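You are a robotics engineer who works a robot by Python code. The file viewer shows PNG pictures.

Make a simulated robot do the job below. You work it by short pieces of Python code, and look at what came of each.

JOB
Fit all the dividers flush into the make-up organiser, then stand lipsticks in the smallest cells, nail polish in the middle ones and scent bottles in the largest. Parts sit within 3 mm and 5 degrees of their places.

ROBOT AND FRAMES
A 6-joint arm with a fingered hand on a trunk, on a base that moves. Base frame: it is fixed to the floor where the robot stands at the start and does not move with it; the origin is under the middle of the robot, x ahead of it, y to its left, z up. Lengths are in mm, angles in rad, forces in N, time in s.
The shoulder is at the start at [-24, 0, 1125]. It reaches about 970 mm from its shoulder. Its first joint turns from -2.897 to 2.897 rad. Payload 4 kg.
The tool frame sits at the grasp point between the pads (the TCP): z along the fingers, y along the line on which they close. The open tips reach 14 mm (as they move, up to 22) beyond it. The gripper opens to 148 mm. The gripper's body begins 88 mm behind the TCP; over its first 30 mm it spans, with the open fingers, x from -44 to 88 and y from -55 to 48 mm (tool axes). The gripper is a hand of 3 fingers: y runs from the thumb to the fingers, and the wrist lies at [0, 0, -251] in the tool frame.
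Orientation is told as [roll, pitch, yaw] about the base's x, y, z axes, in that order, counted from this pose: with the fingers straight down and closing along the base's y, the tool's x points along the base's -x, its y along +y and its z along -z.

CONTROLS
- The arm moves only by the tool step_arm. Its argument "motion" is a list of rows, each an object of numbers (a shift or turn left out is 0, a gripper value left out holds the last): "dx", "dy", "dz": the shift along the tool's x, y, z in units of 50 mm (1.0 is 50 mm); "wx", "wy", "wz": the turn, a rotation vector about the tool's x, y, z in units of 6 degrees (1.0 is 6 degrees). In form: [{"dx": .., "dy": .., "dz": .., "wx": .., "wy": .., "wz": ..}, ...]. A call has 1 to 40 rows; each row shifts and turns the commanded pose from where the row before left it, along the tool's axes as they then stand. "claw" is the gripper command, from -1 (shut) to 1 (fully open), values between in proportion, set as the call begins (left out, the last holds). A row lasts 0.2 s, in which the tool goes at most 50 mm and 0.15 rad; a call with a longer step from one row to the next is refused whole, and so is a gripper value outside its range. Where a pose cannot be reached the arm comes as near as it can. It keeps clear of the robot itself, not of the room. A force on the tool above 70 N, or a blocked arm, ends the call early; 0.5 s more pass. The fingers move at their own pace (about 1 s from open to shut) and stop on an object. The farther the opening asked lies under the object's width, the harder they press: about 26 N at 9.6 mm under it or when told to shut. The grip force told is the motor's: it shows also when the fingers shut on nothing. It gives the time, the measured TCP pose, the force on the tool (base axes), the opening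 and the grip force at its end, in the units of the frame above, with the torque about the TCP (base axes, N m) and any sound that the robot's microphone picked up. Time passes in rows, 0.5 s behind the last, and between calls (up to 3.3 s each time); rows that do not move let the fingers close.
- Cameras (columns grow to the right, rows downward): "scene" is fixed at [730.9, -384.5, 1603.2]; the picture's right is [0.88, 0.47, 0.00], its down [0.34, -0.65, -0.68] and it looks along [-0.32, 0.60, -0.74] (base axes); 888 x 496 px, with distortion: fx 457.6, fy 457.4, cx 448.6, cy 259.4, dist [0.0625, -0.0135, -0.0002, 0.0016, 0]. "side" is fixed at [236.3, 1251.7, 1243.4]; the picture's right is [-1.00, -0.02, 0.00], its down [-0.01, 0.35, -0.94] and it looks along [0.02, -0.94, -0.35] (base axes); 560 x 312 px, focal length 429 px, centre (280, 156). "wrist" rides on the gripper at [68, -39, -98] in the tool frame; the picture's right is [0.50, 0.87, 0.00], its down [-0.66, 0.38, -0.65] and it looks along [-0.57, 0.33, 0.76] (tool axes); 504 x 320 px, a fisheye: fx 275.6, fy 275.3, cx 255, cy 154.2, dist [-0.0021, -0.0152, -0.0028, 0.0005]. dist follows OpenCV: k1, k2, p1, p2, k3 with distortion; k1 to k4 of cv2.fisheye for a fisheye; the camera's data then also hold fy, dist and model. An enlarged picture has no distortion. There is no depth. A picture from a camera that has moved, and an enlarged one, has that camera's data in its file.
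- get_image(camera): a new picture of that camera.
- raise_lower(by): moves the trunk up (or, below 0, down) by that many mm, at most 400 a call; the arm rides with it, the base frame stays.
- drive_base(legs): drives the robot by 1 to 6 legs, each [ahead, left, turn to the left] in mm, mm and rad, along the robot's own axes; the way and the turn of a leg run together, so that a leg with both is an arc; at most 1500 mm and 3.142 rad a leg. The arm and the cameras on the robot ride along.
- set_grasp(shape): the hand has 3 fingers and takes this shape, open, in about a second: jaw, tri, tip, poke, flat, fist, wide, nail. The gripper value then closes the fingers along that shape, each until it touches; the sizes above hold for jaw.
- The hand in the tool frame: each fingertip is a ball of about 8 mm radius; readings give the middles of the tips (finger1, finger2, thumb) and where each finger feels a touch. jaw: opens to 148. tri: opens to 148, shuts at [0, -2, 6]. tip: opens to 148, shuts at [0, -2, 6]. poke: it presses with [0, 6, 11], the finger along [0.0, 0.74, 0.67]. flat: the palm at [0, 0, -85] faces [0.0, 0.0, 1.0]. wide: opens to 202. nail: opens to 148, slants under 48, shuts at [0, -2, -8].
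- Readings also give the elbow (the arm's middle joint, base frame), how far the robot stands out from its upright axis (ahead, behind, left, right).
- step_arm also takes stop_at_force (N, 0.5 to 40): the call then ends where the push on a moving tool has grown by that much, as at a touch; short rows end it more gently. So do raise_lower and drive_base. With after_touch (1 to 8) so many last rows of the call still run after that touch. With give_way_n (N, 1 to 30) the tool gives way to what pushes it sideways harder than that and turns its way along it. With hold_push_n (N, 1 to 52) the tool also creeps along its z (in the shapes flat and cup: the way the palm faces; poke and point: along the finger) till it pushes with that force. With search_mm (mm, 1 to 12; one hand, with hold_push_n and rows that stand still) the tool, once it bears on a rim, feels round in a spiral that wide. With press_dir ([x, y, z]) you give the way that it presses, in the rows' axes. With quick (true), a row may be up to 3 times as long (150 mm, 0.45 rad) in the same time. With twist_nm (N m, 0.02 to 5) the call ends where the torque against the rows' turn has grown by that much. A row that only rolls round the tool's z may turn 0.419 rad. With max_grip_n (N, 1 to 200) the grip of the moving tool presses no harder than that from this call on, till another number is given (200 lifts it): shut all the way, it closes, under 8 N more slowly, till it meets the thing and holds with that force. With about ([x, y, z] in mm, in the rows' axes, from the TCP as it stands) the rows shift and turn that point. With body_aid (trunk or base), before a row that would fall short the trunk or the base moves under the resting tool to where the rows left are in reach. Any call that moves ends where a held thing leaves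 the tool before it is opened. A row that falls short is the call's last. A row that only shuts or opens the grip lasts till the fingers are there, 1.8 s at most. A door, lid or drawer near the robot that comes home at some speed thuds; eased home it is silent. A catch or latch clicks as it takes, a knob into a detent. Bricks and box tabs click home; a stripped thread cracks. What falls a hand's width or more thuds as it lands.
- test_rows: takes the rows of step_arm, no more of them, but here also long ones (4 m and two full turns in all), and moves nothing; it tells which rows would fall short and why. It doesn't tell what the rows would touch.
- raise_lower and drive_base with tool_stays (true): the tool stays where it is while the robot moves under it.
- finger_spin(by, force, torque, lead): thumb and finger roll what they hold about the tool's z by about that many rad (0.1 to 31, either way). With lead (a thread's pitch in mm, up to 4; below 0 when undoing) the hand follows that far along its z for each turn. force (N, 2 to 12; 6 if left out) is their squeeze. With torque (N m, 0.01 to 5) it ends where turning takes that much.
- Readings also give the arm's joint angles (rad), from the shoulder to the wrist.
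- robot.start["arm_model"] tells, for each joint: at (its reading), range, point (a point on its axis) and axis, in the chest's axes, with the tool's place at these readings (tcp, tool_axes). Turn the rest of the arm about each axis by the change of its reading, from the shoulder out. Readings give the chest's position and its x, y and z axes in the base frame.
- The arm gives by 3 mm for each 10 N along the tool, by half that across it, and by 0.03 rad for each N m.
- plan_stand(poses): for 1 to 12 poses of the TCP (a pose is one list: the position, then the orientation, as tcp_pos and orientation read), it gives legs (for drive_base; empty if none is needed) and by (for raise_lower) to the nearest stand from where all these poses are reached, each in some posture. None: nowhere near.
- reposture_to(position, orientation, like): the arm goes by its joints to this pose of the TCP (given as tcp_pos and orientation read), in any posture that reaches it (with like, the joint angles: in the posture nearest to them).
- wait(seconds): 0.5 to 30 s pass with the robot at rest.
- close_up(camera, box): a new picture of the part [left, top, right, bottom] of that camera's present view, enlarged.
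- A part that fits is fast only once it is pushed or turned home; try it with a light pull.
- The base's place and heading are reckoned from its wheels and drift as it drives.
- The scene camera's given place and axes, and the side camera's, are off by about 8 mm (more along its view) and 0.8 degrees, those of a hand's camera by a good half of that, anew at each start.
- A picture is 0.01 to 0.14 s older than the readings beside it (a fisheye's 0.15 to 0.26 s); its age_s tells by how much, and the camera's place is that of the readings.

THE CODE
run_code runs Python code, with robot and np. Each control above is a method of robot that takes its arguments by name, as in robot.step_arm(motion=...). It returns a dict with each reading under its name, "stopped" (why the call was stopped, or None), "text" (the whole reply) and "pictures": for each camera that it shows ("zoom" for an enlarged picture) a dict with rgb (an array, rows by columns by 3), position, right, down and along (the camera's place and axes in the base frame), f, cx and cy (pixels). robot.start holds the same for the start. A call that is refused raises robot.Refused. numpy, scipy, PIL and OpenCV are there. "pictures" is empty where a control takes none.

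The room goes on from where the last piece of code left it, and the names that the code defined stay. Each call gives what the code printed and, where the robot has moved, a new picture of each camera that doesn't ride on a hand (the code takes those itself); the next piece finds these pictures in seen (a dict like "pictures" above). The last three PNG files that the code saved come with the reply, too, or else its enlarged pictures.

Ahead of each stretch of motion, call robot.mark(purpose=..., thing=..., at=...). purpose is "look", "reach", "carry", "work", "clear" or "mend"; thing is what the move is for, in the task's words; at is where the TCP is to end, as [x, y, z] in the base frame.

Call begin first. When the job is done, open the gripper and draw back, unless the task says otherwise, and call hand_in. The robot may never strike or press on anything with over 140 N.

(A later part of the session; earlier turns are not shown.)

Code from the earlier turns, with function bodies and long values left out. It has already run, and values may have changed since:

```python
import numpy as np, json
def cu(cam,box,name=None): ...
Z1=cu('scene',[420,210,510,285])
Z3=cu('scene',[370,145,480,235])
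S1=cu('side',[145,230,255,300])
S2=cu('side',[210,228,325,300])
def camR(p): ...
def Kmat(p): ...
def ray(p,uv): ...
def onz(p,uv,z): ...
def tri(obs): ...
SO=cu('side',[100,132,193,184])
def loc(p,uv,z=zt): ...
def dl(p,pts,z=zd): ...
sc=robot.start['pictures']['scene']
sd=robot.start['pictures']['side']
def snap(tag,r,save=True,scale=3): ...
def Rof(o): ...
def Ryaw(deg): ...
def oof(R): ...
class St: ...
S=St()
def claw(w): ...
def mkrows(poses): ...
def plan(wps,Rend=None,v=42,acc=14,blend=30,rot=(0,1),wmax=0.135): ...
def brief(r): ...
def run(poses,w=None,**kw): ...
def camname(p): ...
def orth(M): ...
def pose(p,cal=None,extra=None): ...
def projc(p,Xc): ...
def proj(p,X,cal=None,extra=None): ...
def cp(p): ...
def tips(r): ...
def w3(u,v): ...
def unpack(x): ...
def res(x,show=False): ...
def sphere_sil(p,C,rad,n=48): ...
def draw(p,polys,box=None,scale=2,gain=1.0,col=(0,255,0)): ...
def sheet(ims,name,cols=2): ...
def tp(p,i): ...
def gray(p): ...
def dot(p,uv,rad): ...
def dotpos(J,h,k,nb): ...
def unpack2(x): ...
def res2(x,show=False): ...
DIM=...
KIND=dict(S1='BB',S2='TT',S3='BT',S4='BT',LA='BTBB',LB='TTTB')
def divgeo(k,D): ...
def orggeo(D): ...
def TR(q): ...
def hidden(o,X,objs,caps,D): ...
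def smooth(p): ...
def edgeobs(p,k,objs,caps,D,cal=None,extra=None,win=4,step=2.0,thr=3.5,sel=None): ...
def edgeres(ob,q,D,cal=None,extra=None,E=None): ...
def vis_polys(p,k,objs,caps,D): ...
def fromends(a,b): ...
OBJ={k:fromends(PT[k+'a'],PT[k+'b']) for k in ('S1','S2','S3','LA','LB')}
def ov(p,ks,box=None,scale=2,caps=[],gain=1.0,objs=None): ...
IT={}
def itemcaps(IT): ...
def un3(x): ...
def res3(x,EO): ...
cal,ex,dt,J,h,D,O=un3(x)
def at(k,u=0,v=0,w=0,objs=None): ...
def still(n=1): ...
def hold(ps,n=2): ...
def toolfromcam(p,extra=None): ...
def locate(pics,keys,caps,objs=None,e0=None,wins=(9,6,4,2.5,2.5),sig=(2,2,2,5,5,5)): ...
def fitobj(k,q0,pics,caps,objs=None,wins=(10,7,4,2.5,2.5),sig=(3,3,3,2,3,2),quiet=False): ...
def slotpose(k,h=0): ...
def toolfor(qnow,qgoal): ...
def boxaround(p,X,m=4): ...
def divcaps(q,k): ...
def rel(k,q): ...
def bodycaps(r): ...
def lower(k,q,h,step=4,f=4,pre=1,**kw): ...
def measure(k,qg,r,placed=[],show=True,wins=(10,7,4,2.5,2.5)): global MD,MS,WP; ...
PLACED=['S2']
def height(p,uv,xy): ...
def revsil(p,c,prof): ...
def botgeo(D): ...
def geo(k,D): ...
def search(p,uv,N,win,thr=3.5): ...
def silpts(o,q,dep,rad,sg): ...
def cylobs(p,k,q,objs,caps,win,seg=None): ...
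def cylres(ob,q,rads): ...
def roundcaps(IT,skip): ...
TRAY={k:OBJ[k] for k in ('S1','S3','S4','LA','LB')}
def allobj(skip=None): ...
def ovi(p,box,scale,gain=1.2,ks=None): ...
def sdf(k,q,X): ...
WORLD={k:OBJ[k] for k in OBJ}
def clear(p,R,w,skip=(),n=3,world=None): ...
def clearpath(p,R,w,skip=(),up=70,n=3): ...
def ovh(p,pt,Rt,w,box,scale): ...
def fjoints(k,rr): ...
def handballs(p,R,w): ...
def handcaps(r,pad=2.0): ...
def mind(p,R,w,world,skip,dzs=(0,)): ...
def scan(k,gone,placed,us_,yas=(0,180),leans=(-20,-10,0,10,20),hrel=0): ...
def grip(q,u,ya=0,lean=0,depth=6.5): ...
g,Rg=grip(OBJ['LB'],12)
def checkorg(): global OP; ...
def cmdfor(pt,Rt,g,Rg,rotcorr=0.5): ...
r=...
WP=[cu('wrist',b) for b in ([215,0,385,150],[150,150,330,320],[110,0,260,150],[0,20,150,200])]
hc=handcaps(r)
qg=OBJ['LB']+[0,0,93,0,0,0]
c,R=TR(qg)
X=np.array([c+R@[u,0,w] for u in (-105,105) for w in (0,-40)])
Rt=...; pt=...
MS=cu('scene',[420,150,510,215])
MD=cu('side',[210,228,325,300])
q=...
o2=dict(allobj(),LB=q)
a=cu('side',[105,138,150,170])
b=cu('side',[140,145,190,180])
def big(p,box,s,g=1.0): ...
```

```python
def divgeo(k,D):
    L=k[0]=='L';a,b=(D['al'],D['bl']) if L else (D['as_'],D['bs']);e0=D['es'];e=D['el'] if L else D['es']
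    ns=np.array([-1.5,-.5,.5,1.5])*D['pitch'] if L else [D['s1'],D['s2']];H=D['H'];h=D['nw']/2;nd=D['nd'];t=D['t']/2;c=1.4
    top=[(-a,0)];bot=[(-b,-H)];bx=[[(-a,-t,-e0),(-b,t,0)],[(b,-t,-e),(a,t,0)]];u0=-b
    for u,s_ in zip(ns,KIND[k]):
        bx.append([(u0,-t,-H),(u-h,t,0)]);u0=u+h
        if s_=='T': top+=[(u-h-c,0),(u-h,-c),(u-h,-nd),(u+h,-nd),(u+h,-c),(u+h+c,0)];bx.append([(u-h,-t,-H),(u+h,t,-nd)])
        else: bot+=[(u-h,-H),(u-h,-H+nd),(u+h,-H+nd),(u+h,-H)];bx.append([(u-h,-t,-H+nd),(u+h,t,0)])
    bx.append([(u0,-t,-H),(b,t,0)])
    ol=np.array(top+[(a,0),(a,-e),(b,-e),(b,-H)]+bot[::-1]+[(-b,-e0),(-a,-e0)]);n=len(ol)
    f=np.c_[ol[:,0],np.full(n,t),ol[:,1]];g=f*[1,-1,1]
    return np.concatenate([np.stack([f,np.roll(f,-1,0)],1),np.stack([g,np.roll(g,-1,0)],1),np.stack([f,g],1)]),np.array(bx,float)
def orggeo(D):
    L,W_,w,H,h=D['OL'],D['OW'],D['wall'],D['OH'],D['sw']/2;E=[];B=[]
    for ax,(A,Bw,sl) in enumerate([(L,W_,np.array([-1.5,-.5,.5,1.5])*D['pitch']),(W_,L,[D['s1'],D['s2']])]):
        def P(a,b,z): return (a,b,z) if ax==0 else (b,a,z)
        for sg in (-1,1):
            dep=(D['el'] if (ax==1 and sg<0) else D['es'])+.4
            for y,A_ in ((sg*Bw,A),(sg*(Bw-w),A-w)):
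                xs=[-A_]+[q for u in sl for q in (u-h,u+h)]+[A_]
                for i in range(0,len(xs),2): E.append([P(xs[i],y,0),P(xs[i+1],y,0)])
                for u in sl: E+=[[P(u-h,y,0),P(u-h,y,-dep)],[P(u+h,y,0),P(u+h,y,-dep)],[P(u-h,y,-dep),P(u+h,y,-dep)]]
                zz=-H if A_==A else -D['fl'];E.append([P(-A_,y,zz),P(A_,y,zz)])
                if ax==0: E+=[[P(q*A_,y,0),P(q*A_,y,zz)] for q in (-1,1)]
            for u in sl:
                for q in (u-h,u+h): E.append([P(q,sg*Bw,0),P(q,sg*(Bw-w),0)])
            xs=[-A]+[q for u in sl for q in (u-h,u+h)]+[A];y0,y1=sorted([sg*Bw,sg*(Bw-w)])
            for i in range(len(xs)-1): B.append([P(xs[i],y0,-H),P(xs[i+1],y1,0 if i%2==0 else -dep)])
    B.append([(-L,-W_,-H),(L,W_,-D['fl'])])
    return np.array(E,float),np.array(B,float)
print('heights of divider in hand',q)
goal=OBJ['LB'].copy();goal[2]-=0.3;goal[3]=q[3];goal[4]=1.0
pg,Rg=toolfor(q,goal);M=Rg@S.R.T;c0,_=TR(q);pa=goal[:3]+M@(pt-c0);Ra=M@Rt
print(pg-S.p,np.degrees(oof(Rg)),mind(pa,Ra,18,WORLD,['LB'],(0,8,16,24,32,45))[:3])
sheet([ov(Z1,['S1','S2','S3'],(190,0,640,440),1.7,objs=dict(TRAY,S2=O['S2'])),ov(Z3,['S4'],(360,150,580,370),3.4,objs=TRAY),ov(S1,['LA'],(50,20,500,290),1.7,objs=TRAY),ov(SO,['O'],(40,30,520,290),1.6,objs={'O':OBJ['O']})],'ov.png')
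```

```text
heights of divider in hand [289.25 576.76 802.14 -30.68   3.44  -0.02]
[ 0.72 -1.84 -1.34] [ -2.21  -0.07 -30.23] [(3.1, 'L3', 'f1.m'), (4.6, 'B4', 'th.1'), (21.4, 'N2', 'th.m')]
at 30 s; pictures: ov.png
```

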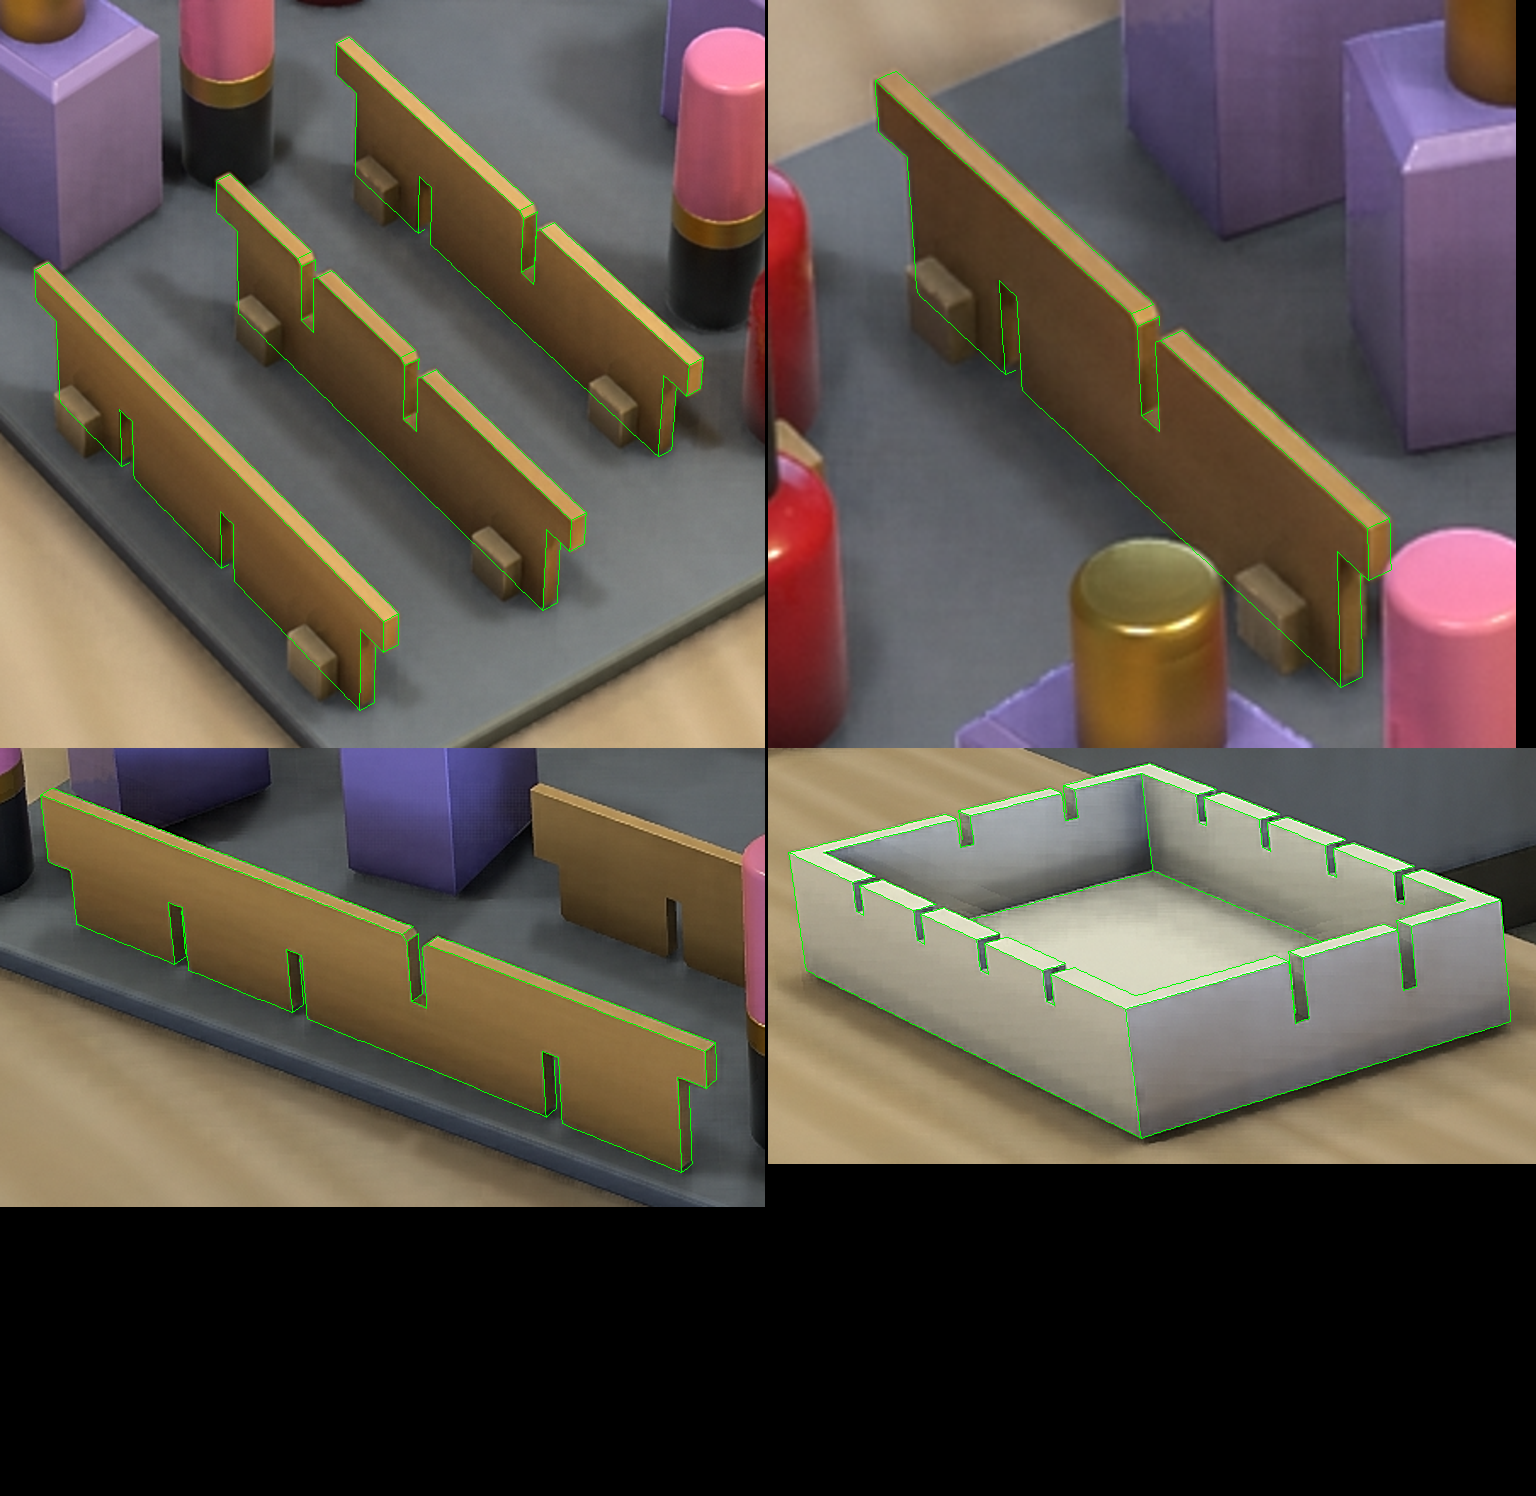

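```python
SLOT=dict(S2=(-60,0,90),S3=(60,0,90),S4=(-20,0,90),S1=(20,0,90),LB=(0,DIM['s1'],180),LA=(0,DIM['s2'],180))
robot.mark(purpose='mend',thing='long divider, stood back on the tray',at=pg.tolist())
Rm=Rof((oof(S.R)+oof(Rg))/2)
r=run([((S.p+pg)/2+[0,0,.6],Rm),(pg+[0,0,.6],Rg),(pg,Rg),(pg,Rg)],stop_at_force=3)
def traymeasure(k,r,q0=None,wins=(8,5,3,2.5)):
    global WP,MS,MD
    q0=OBJ[k] if q0 is None else q0
    WP=[cu('wrist',b) for b in ([215,0,385,150],[150,150,330,320],[110,0,260,150],[0,20,150,200])];hc=handcaps(r);rc=roundcaps(IT,None)
    c,R=TR(q0);a=DIM['al'] if k[0]=='L' else DIM['as_'];X=np.array([c+R@[u,0,w] for u in (-a,a) for w in (0,-40)])
    MS=cu('scene',boxaround(sc,X,6));MD=cu('side',boxaround(sd,X,6));ob=allobj(k)
    pt,Rt=locate(WP,[j for j in ob if np.linalg.norm(ob[j][:2]-S.p[:2])<260],hc+rc+divcaps(q0,k),objs=ob)
    q=fitobj(k,q0,WP[:3]+[MS,MD],[hc+rc]*3+[hc+bodycaps(r)+rc]*2,ob,wins=wins);print('   vs start',q-OBJ[k])
    o2=dict(ob);o2[k]=q
    sheet([ov(WP[0],[k],None,1.3,hc,1.6,o2),ov(WP[1],[k],None,1.3,hc,1.6,o2),ov(MS,[k],None,660/888,hc+bodycaps(r),1.2,o2),ov(MD,[k],None,660/560,hc,1.3,o2)],'ov.png')
    return q,pt,Rt
q,pt,Rt=traymeasure('LB',r,goal)
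```

```text
t 31.0 tcp [301.9, 568.8, 801.7] ori [-0.032, 0.0, -0.53] F [0.2, 1.0, 2.5] M [-0.03, -0.02, 0.02] w 2.2 gf 15.1 stop None
    fingertips: [[5.6, 5.1, 4.2], [-4.6, 4.7, 4.9], [-0.1, -9.1, 5.7]] | touch: [-, [-2.4, 2.0, 5.3], [0.3, -4.3, 5.6]] | joint angles: [-1.342, 1.018, 0.0, 1.349, -0.168, 0.785, 0.421] | joints allow a turn about the tool's z of: [2.443, -3.316] | chest position: [146.1, -15.0, 1129.3]
    cmd [302.67 567.34 800.02] read-cmd [-0.77  1.46  1.68] dori [ 6.64  1.14 -2.34]
located: n 512 med 0.21 in 0.84 e [-0.32 -0.12 -0.84  0.72 -0.2  -2.15] tool [302.62 570.18 801.17] [ -2.09  -0.04 -30.43] tool-cmd [-0.05  2.83  1.15] [ 0.12  0.03 -0.2 ]
fit LB [290.27 574.13 801.22 -31.21   1.27   0.05] [('wrist', 139, 0.25), ('wrist', 71, 0.2), ('wrist', 5, 0.11), ('scene', 169, 0.25), ('side', 289, 0.16)] sd [0.02 0.02 0.02 0.01 0.04 0.02]
   vs start [ 0.29 -0.82  0.12 -0.93  1.27  0.05]
at 31 s; pictures: scene, side, ov.png
```

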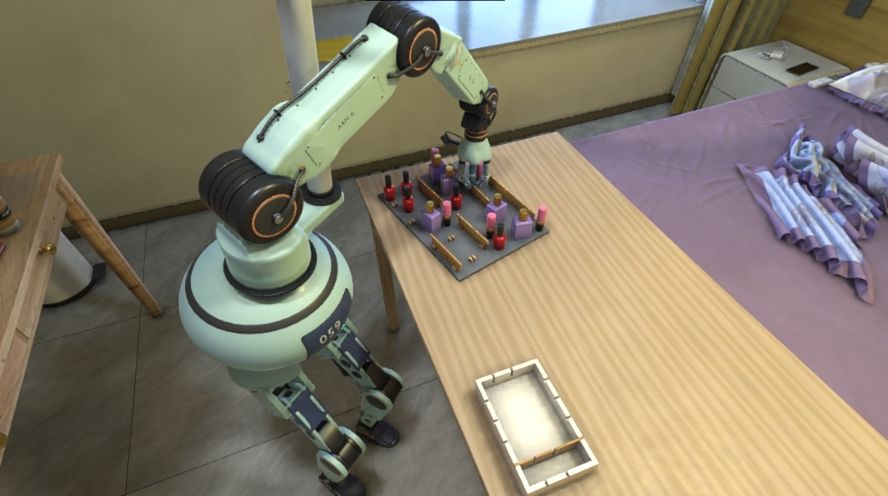

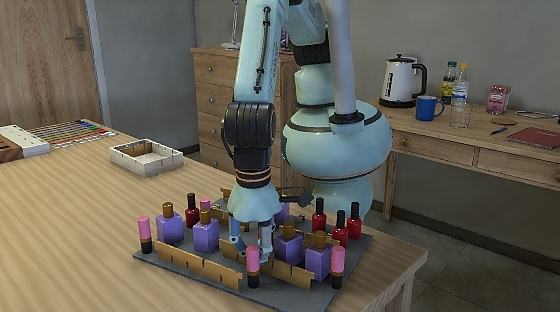

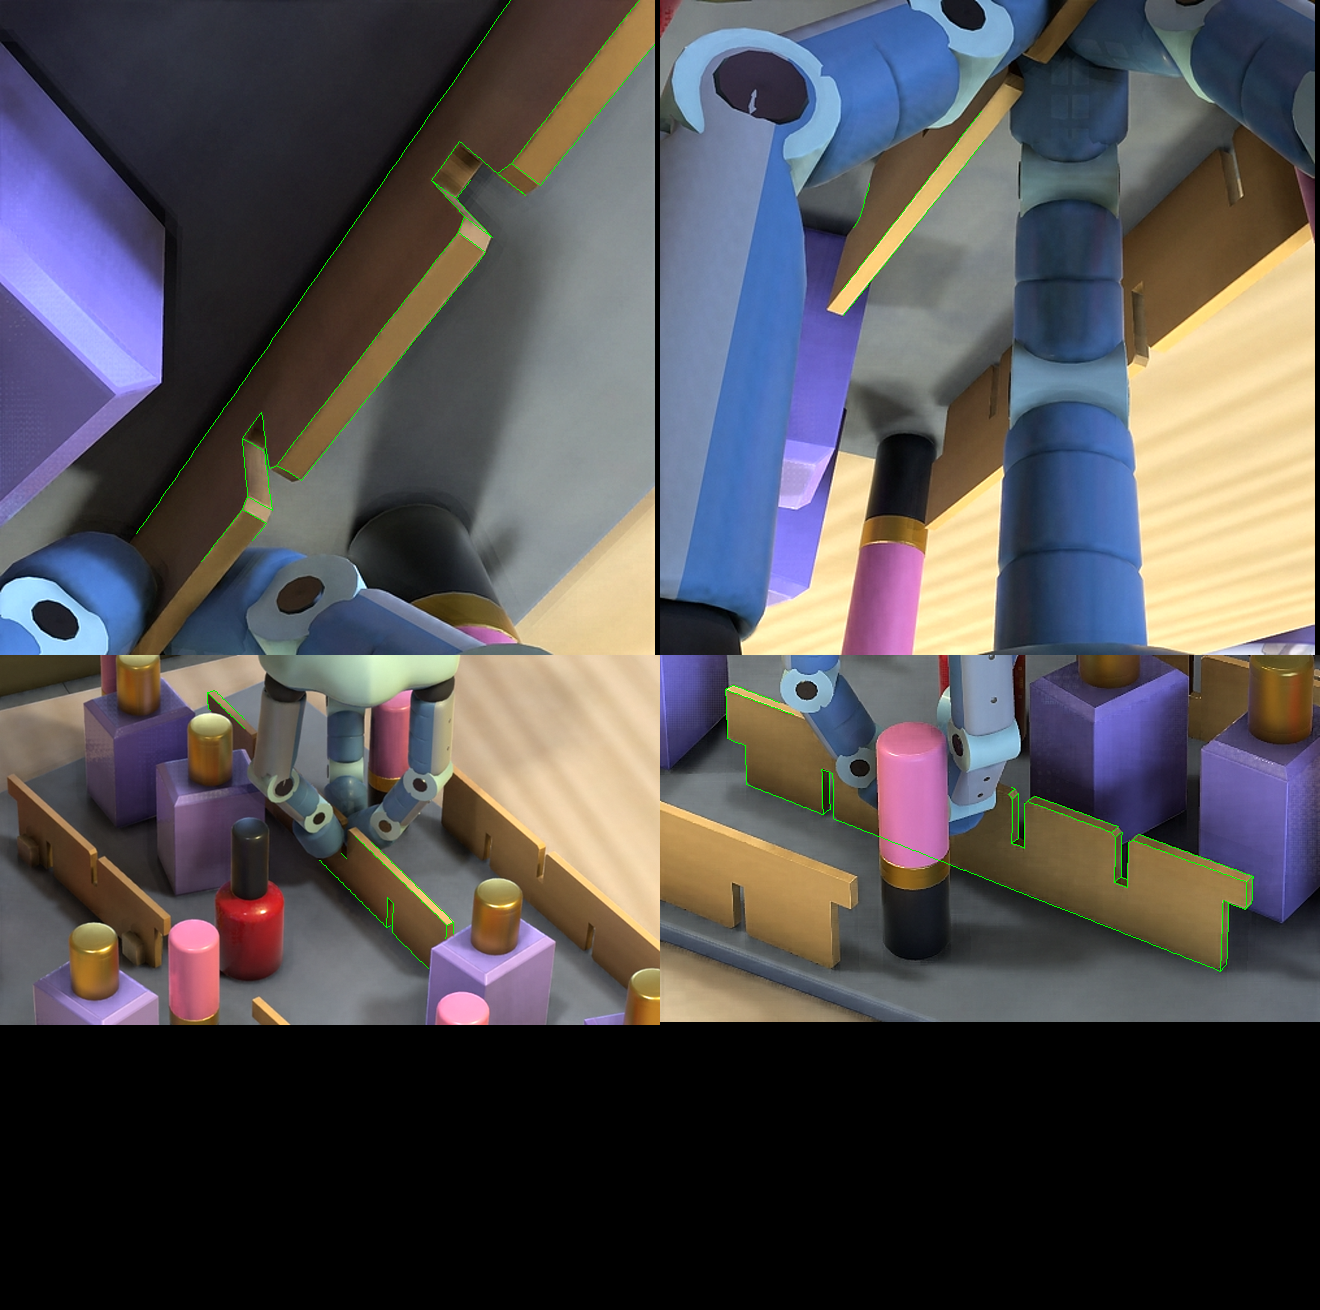

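```python
r=run(still(1),w=19)
q,pt,Rt=traymeasure('LB',r,q)
print(mind(pt,Rt,19,dict(WORLD,LB=q),[],(0,4,8,16,24,32,45))[:4])
c,R=TR(q);print((pt+np.array(r['fingertips'])@Rt.T-c)@R)
```

```text
t 32.2 tcp [302.1, 568.8, 800.7] ori [-0.033, 0.0, -0.531] F [0.5, -0.3, -0.6] M [-0.01, -0.02, 0.03] w 18.6 gf 0.0 stop None
    mean force: [0.25, 0.09, 0.89] | fingertips: [[13.5, 7.6, 5.6], [-14.9, 8.6, 5.8], [-0.6, -18.0, 5.5]] | joint angles: [-1.342, 1.018, 0.0, 1.349, -0.169, 0.784, 0.421] | joints allow a turn about the tool's z of: [2.443, -3.316] | chest position: [146.2, -14.9, 1129.3]
    cmd [302.67 567.34 800.02] read-cmd [-0.57  1.46  0.68] dori [ 5.64  1.14 -3.34]
located: n 529 med 0.22 in 0.85 e [ 0.88  0.48 -0.17 -0.04 -1.8  -3.01] tool [302.64 570.09 800.07] [ -2.12  -0.07 -30.43] tool-cmd [-0.03  2.75  0.06] [ 0.09 -0.   -0.19]
fit LB [290.56 574.55 801.25 -31.2    0.49   0.07] [('wrist', 165, 0.28), ('wrist', 142, 0.22), ('wrist', 9, 0.31), ('scene', 215, 0.28), ('side', 255, 0.16)] sd [0.02 0.02 0.02 0.01 0.04 0.02]
   vs start [ 0.57 -0.39  0.14 -0.93  0.49  0.07]
[(-0.2, 'LB', 'f1.0'), (3.1, 'L3', 'f1.m'), (4.9, 'B4', 'th.1'), (20.3, 'N2', 'th.m')]
[[ -0.94   9.59  -7.15]
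 [ 27.44  10.96  -7.33]
 [ 13.5  -15.79  -5.85]]
at 32 s; pictures: scene, side, ov.png
```

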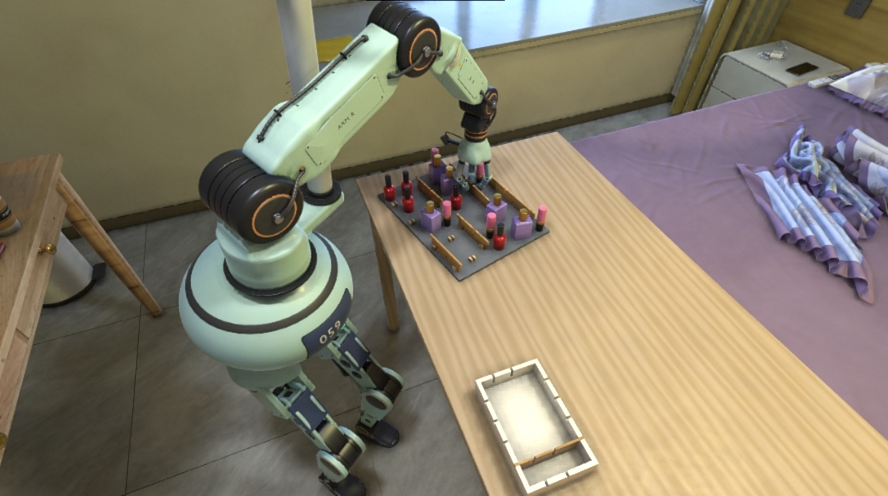

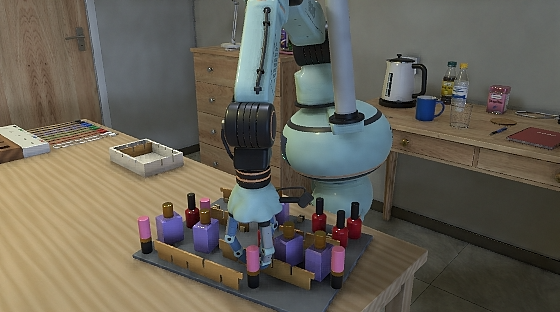

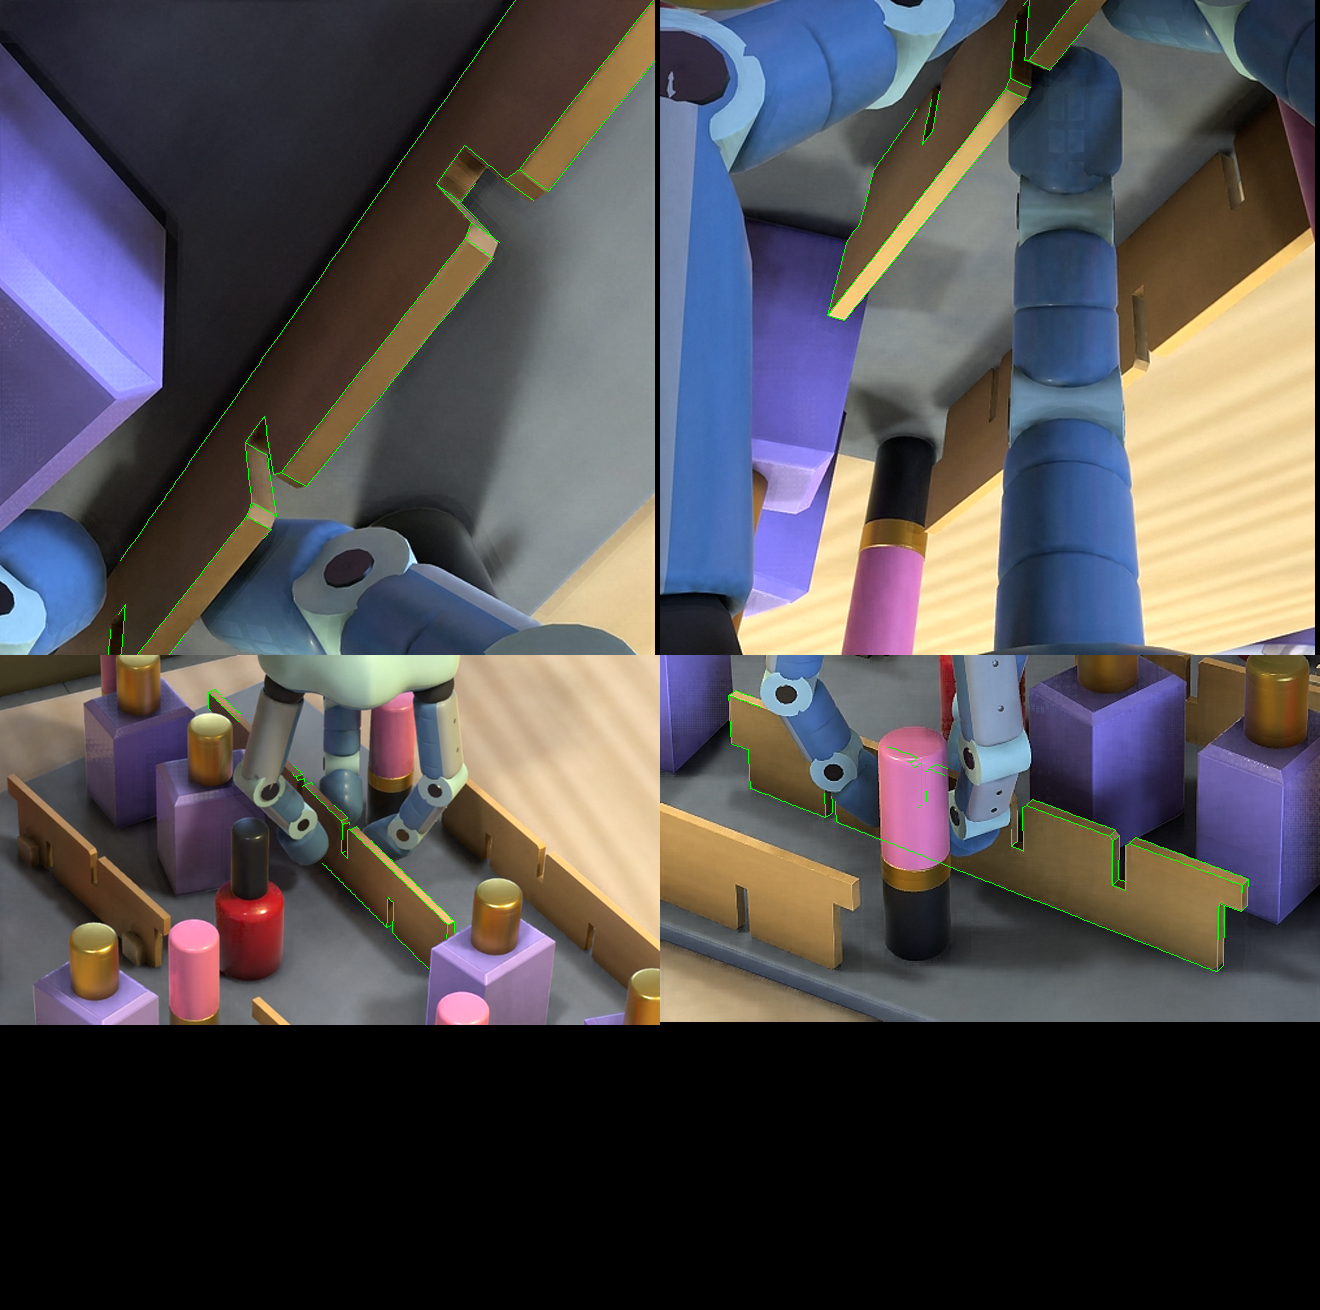

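```python
OBJ['LB']=q.copy();OBJ['LB'][2]=801.1;OBJ['LB'][4:]=0;TRAY['LB']=WORLD['LB']=OBJ['LB']
c,R=TR(OBJ['LB']);v_=R[:,1];Rup=Ryaw(-30.6)
p1=S.p+v_*2.0;pre=[(S.p+v_*1.2+[0,0,.5],Rof((oof(S.R)+oof(Rup))/2)),(p1+[0,0,3],Rup),(p1+[0,0,10],Rup),(p1+[0,0,22],Rup)]
OFF_O=np.array([-2.5,-1.0,-2.5])
g,Rg=grip(OBJ['S2'],-11);print(mind(g,Rg,20,WORLD,['S2'],(0,8,16)))
hv=g-OFF_O+[0,0,26]
sv=(S.p.copy(),S.R.copy());S.p,S.R=pre[-1]
ps=plan([[p1[0],p1[1],912],[hv[0],hv[1],890],hv],Rg,rot=(.1,.88),blend=38,acc=30);S.p,S.R=sv
ps=hold(pre+ps,2);print(len(ps),robot.test_rows(motion=mkrows(ps))['text'])
robot.mark(purpose='mend',thing='short divider with both notches up, to the other end slot',at=g.tolist())
r=run(ps)
def orglocate(r,extra_caps=[]):
    global WP
    WP=[cu('wrist',b) for b in ([215,10,375,150],[150,150,330,320],[110,0,260,150],[330,0,480,150])]
    oo={j:OBJ[j] for j in ['O']+PLACED}
    return locate(WP,[j for j in oo if j=='O' or j in SLOT],handcaps(r)+extra_caps,objs=oo,wins=(14,9,6,4,2.5,2.5))
pt,Rt=orglocate(r)
a=cu('side',[210,228,325,300])
```

```text
[(7.0, 'O', 'th.0')]
28 every row is in reach
fingertips at the last pose, as now bent (base frame): [[720.0, -52.0, 823.0], [738.0, -30.0, 823.0], [748.0, -59.0, 823.0]]
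t 37.8 tcp [732.5, -47.4, 830.1] ori [-0.004, 0.004, 0.842] F [1.1, -0.5, -0.2] M [-0.01, -0.02, 0.02] w 19.4 gf 0.1 stop None
    mean force: [0.23, 0.0, -0.31] | fingertips: [[14.4, 7.8, 6.4], [-14.9, 8.6, 5.8], [-0.6, -18.0, 5.5]] | joint angles: [0.052, 0.764, 0.0, 1.581, 0.003, 0.665, -2.47] | joints allow a turn about the tool's z of: [5.411, -0.524] | chest position: [146.1, -15.0, 1129.3]
    cmd [737.64 -45.84 831.14] read-cmd [-5.14 -1.56 -1.04] dori [ 1.98  2.22 -8.32]
located: n 818 med 0.26 in 0.93 e [ 2.29  1.31 -1.35  3.47  4.66 -0.93] tool [733.37 -47.   829.5 ] [-0.07  0.27 48.3 ] tool-cmd [-4.27 -1.16 -1.64] [ 0.27  0.17 -0.42]
at 38 s; pictures: scene, side, 139_zoom.png, 140_zoom.png, 141_zoom.png
```

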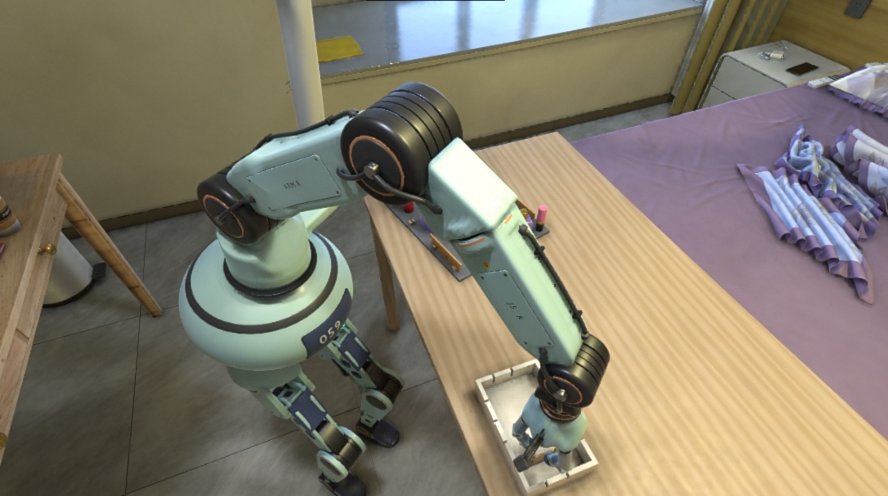

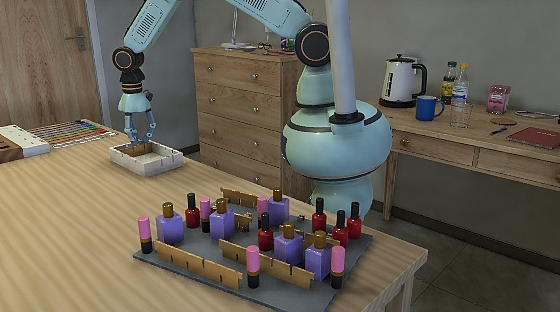

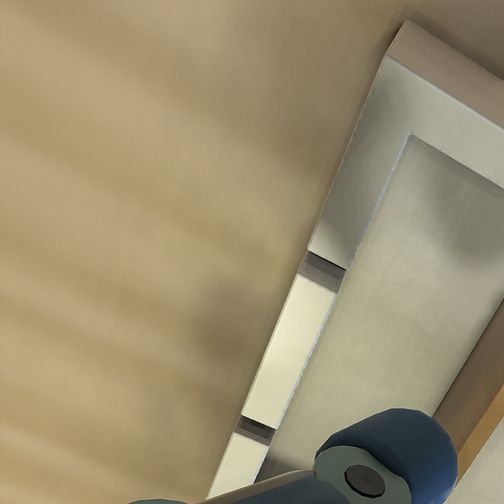

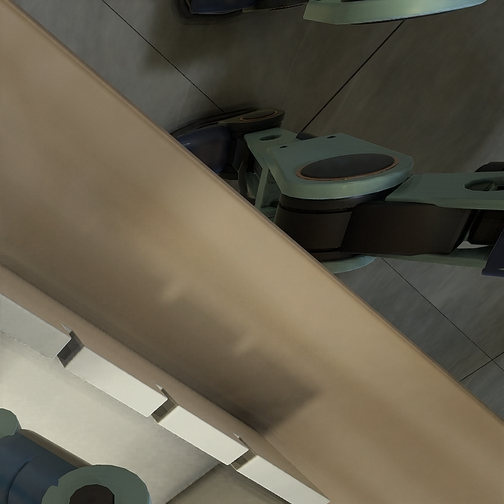

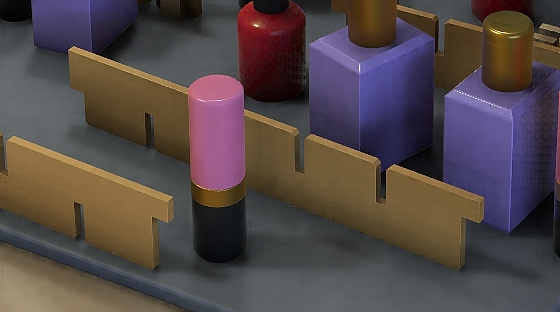

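```python
g,Rg=grip(OBJ['S2'],-11,depth=7)
gc,Rc_=cmdfor(pt,Rt,g,Rg);gc=gc-[0.2,0.4,0]
r=run(hold(plan([gc+[0,0,14],gc],Rc_,v=10,acc=4,rot=(0,.5),blend=6),1))
pt,Rt=orglocate(r);c,R=TR(OBJ['S2']);err=(pt-g)@R;print('tool-goal',err)
if abs(err[1])<1.3:
    r=run(still(1),w=0,max_grip_n=14);r=run(still(1))
    PLACED.remove('S2')
    q0=OBJ['S2'].copy();q0[2]+=1.2;q0[4]=2.8
    up=S.p+[0,0,48];qn=slotpose('S2',42);pg,Rg=toolfor(q0,qn)
    r=run(plan([S.p+[0,0,14]],v=5,acc=3),stop_at_force=5)
    if not r['stopped']:
        r=run(hold(plan([up+[0,0,4],pg+[0,0,8],pg],Rg,v=30,acc=9,rot=(.25,.8),blend=9),3))
        q=measure('S2',qn,r)
```

```text
t 38.9 tcp [737.5, -47.4, 802.6] ori [-0.004, -0.003, 0.85] F [0.4, 0.4, -0.3] M [0.0, -0.01, -0.05] w 19.4 gf 0.0 stop None
    fingertips: [[14.4, 7.8, 6.4], [-14.9, 8.6, 5.8], [-0.6, -18.0, 5.5]] | joint angles: [0.051, 0.82, 0.0, 1.562, 0.01, 0.621, -2.484] | joints allow a turn about the tool's z of: [5.411, -0.524] | chest position: [146.2, -14.9, 1129.3]
    cmd [739.21 -46.09 803.78] read-cmd [-1.71 -1.31 -1.18] dori [ 4.36 -3.34 -3.96]
located: n 785 med 0.26 in 0.93 e [ 1.13 -1.96  2.22 -3.81  7.9  -0.1 ] tool [735.62 -46.67 804.82] [-0.2   0.25 48.79] tool-cmd [-3.58 -0.58  1.04] [ 0.28  0.23 -0.14]
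tool-goal [ 0.45 -0.27  2.68]
t 40.0 tcp [737.3, -47.2, 803.1] ori [-0.004, -0.004, 0.85] F [-1.0, 0.7, 0.3] M [0.0, -0.01, -0.02] w 2.1 gf 12.8 stop None
    mean force: [0.01, -0.26, 0.29] | fingertips: [[9.6, 5.8, 5.6], [-6.9, 6.1, 6.6], [-0.4, -10.8, 7.4]] | touch: [[9.7, -0.8, 6.4], [-7.3, -1.3, 5.8], [0.2, -4.7, 6.3]] | joint angles: [0.051, 0.82, 0.0, 1.564, 0.01, 0.62, -2.484] | joints allow a turn about the tool's z of: [5.411, -0.524] | chest position: [146.1, -14.8, 1129.3]
    cmd [739.21 -46.09 803.78] read-cmd [-1.91 -1.11 -0.68] dori [ 4.36 -4.34 -3.96]
t 40.4 tcp [737.4, -47.6, 802.9] ori [-0.004, -0.003, 0.85] F [-0.4, -1.0, -0.9] M [-0.04, 0.01, 0.01] w 1.9 gf 14.0 stop None
    mean force: [0.12, 0.55, 0.22] | fingertips: [[5.6, 5.1, 3.7], [-5.9, 4.9, 5.3], [0.4, -9.1, 5.9]] | touch: [[3.1, 2.4, 5.4], [-3.3, 2.4, 5.0], [0.4, -4.3, 6.2]] | joint angles: [0.052, 0.82, 0.0, 1.564, 0.01, 0.62, -2.484] | joints allow a turn about the tool's z of: [5.411, -0.524] | chest position: [146.2, -15.0, 1129.3]
    cmd [739.21 -46.09 803.78] read-cmd [-1.81 -1.51 -0.88] dori [ 4.36 -3.34 -3.96]
t 41.6 tcp [736.5, -46.5, 816.5] ori [-0.004, -0.004, 0.85] F [-0.6, 0.1, 0.4] M [-0.02, -0.01, 0.0] w 1.6 gf 14.2 stop None
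    fingertips: [[5.6, 5.1, 3.7], [-5.9, 4.9, 5.3], [0.4, -9.1, 5.9]] | touch: [[3.0, 1.4, 5.0], [-3.0, 2.5, 5.0], [-0.7, -3.9, 5.8]] | joint angles: [0.052, 0.794, 0.0, 1.571, 0.01, 0.641, -2.484] | joints allow a turn about the tool's z of: [5.411, -0.524] | chest position: [146.1, -14.9, 1129.3]
    cmd [739.21 -46.09 817.78] read-cmd [-2.71 -0.41 -1.28] dori [ 4.36 -4.34 -3.96]
t 43.8 tcp [645.8, 33.3, 843.4] ori [-0.053, -0.001, 0.852] F [-0.3, 0.5, 0.0] M [0.0, 0.02, -0.01] w 1.6 gf 13.5 stop None
    mean force: [0.18, 0.23, 0.09] | fingertips: [[5.6, 5.1, 3.7], [-5.9, 4.9, 5.3], [0.4, -9.1, 5.9]] | touch: [-, -, [-0.2, -4.9, 6.3]] | joint angles: [-0.126, 0.581, 0.0, 1.958, -0.131, 0.44, -2.183] | joints allow a turn about the tool's z of: [5.061, -0.698] | chest position: [146.2, -14.9, 1129.3]
    cmd [648.96  33.69 844.5 ] read-cmd [-3.16 -0.39 -1.1 ] dori [ 4.24  0.26 -1.37]
located: n 341 med 0.3 in 0.83 e [ 2.37  0.01 -1.34  1.22  5.13 -0.91] tool [646.38  33.5  841.9 ] [-3.01  0.04 48.85] tool-cmd [-2.58 -0.19 -2.6 ] [ 0.27  0.11 -0.05]
fit S2 [654.79  38.68 841.92  48.64   0.89  -0.4 ] [('wrist', 99, 0.38), ('wrist', 54, 0.56), ('wrist', 4, 0.5), ('wrist', 1, 0.13), ('scene', 127, 0.3), ('side', 156, 0.15)] sd [0.02 0.02 0.02 0.02 0.05 0.03]
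   in slot frame: centre [-0.15 -0.06 40.8 ] angles [-0.04  0.89 -0.4 ] lower corners [-57.69   0.54   4.39] [57.89  0.46  5.21]
at 44 s; pictures: scene, side, ov.png
```

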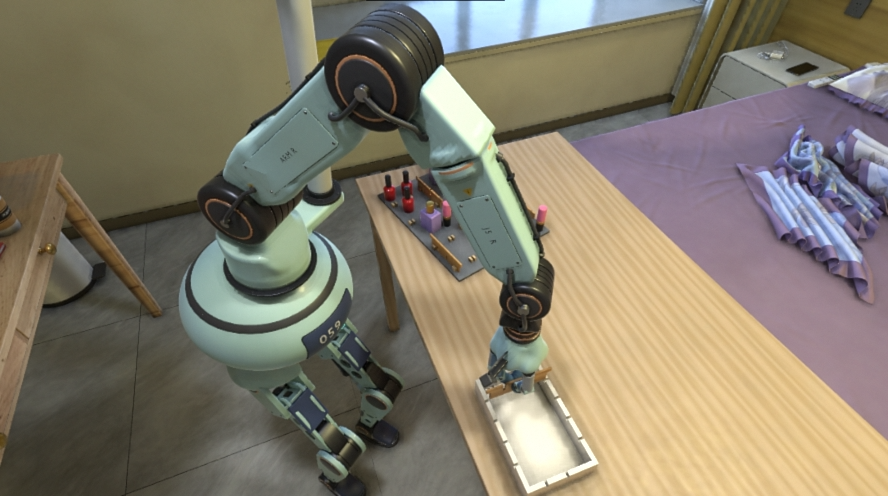

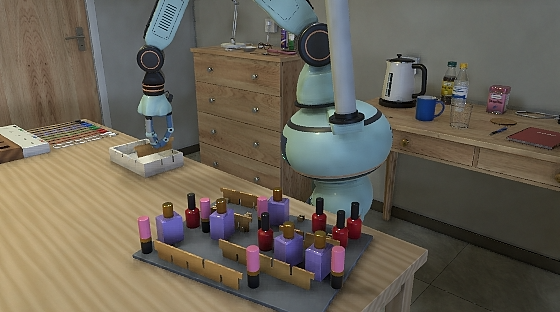

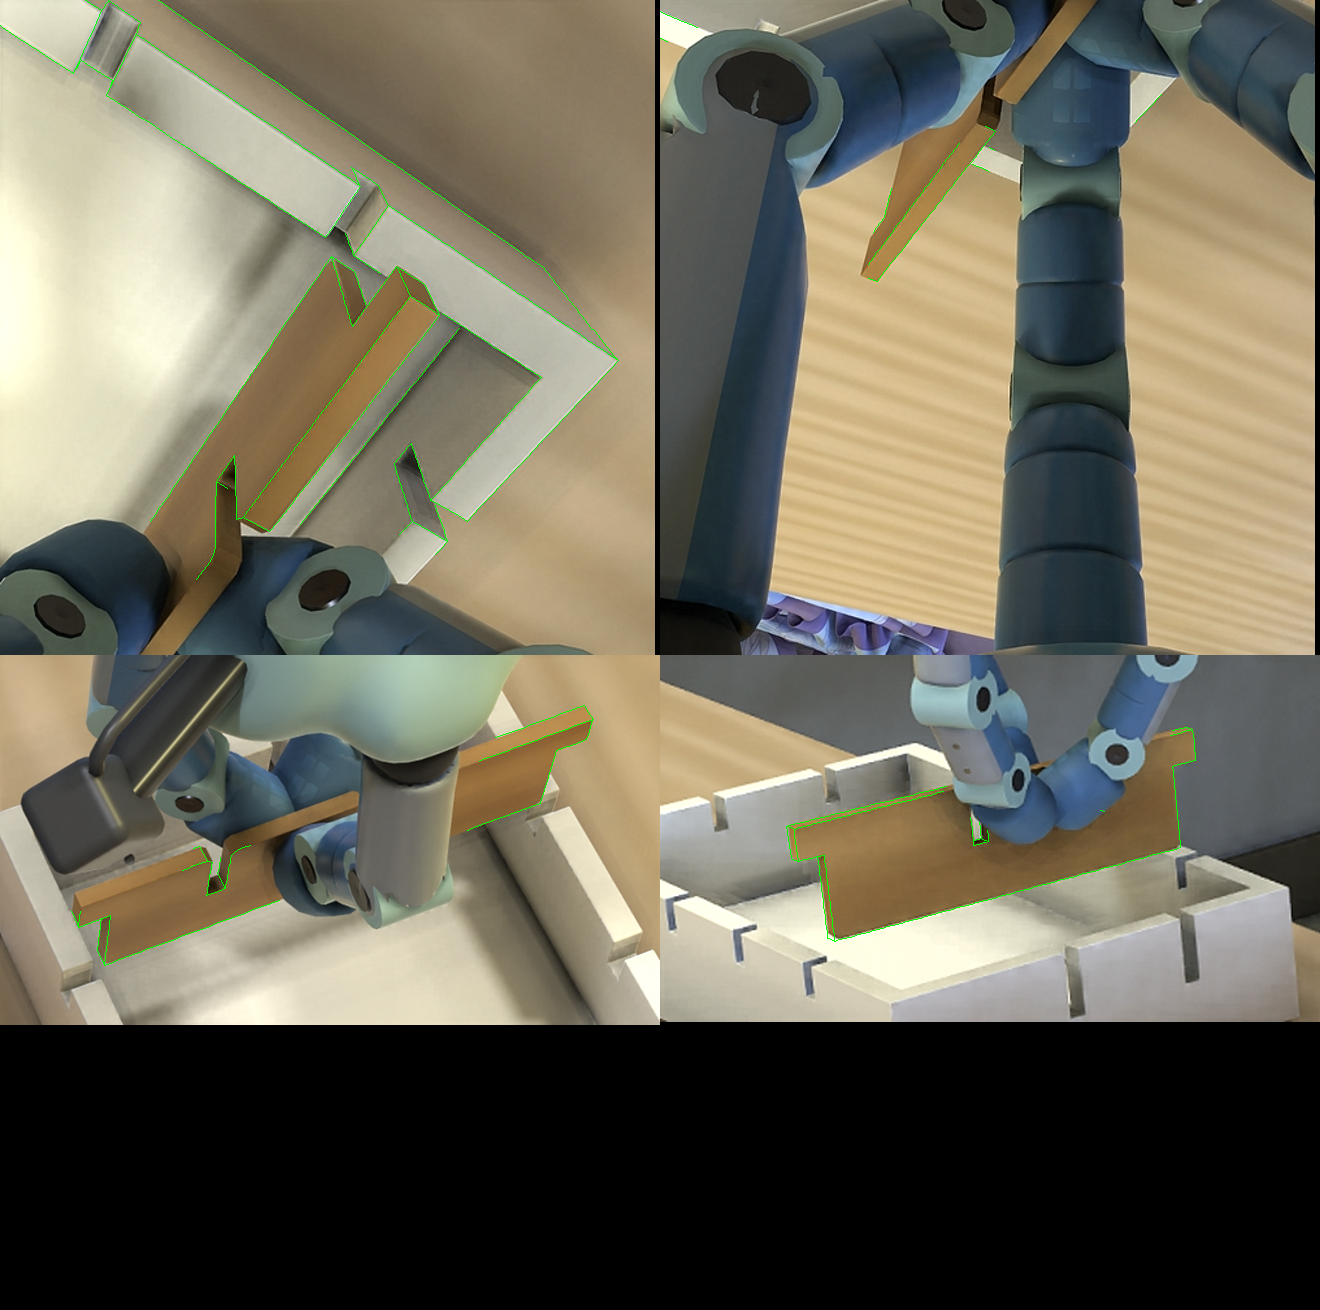

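```python
def orgmoved(r,caps=[]):
    global OP
    OP=[cu('scene',b) for b in ([465,352,565,432],[490,416,610,496])]+[cu('side',[100,132,193,184])]
    oo={j:OBJ[j] for j in PLACED};cps=handcaps(r)+bodycaps(r)+caps
    q=fitobj('O',OBJ['O'],OP,[cps]*3,oo,wins=(5,3,2.5),sig=(2,2,.01,1,.001,.001),quiet=True);d=q-OBJ['O']
    if np.abs(d[:2]).max()>.15 or abs(d[3])>.06:
        print('   ORGANISER MOVED',d);c0,Ra=TR(OBJ['O']);c1,Rb=TR(q)
        for j in PLACED: OBJ[j][:3]=c1+Rb@Ra.T@(OBJ[j][:3]-c0);OBJ[j][3]+=d[3];WORLD[j]=OBJ[j]
        OBJ['O']=q;WORLD['O']=q
    return d
print(orgmoved(r,divcaps(q,'S2')))
r=lower('S2',q,13.5)
if not r['stopped']:
    orgmoved(r,divcaps(slotpose('S2',13.5),'S2'));q=measure('S2',slotpose('S2',13.5),r)
```

```text
[ 0.01  0.03 -0.   -0.01 -0.   -0.  ]
t 46.0 tcp [646.0, 34.2, 815.5] ori [-0.068, 0.006, 0.849] F [-0.5, 0.2, -0.3] M [0.0, -0.01, 0.0] w 1.6 gf 14.4 stop None
    mean force: [-0.45, -0.12, -0.18] | fingertips: [[5.6, 5.1, 3.7], [-5.2, 5.4, 5.1], [0.4, -9.1, 5.9]] | touch: [-, -, [0.5, -4.3, 5.9]] | joint angles: [-0.134, 0.644, 0.0, 1.953, -0.199, 0.38, -2.108] | joints allow a turn about the tool's z of: [5.061, -0.873] | chest position: [146.2, -14.9, 1129.3]
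    cmd [649.    33.88 817.24] read-cmd [-3.    0.32 -1.74] dori [ 4.67  0.14 -4.95]
located: n 347 med 0.22 in 0.89 e [ 1.91 -1.1  -0.72  1.85  5.69  1.  ] tool [646.61  34.39 814.63] [-3.83  0.38 48.82] tool-cmd [-2.4   0.51 -2.61] [ 0.33  0.04 -0.1 ]
fit S2 [654.87  39.5  814.62  48.73  -0.     0.08] [('wrist', 87, 0.23), ('wrist', 56, 0.31), ('wrist', 4, 0.31), ('wrist', 2, 0.59), ('scene', 107, 0.24), ('side', 80, 0.19)] sd [0.02 0.03 0.04 0.02 0.05 0.05]
   in slot frame: centre [ 0.51  0.41 13.5 ] angles [ 0.05 -0.    0.08] lower corners [-57.32   0.36 -22.43] [ 58.26   0.46 -22.58]
at 46 s; pictures: scene, side, ov.png
```

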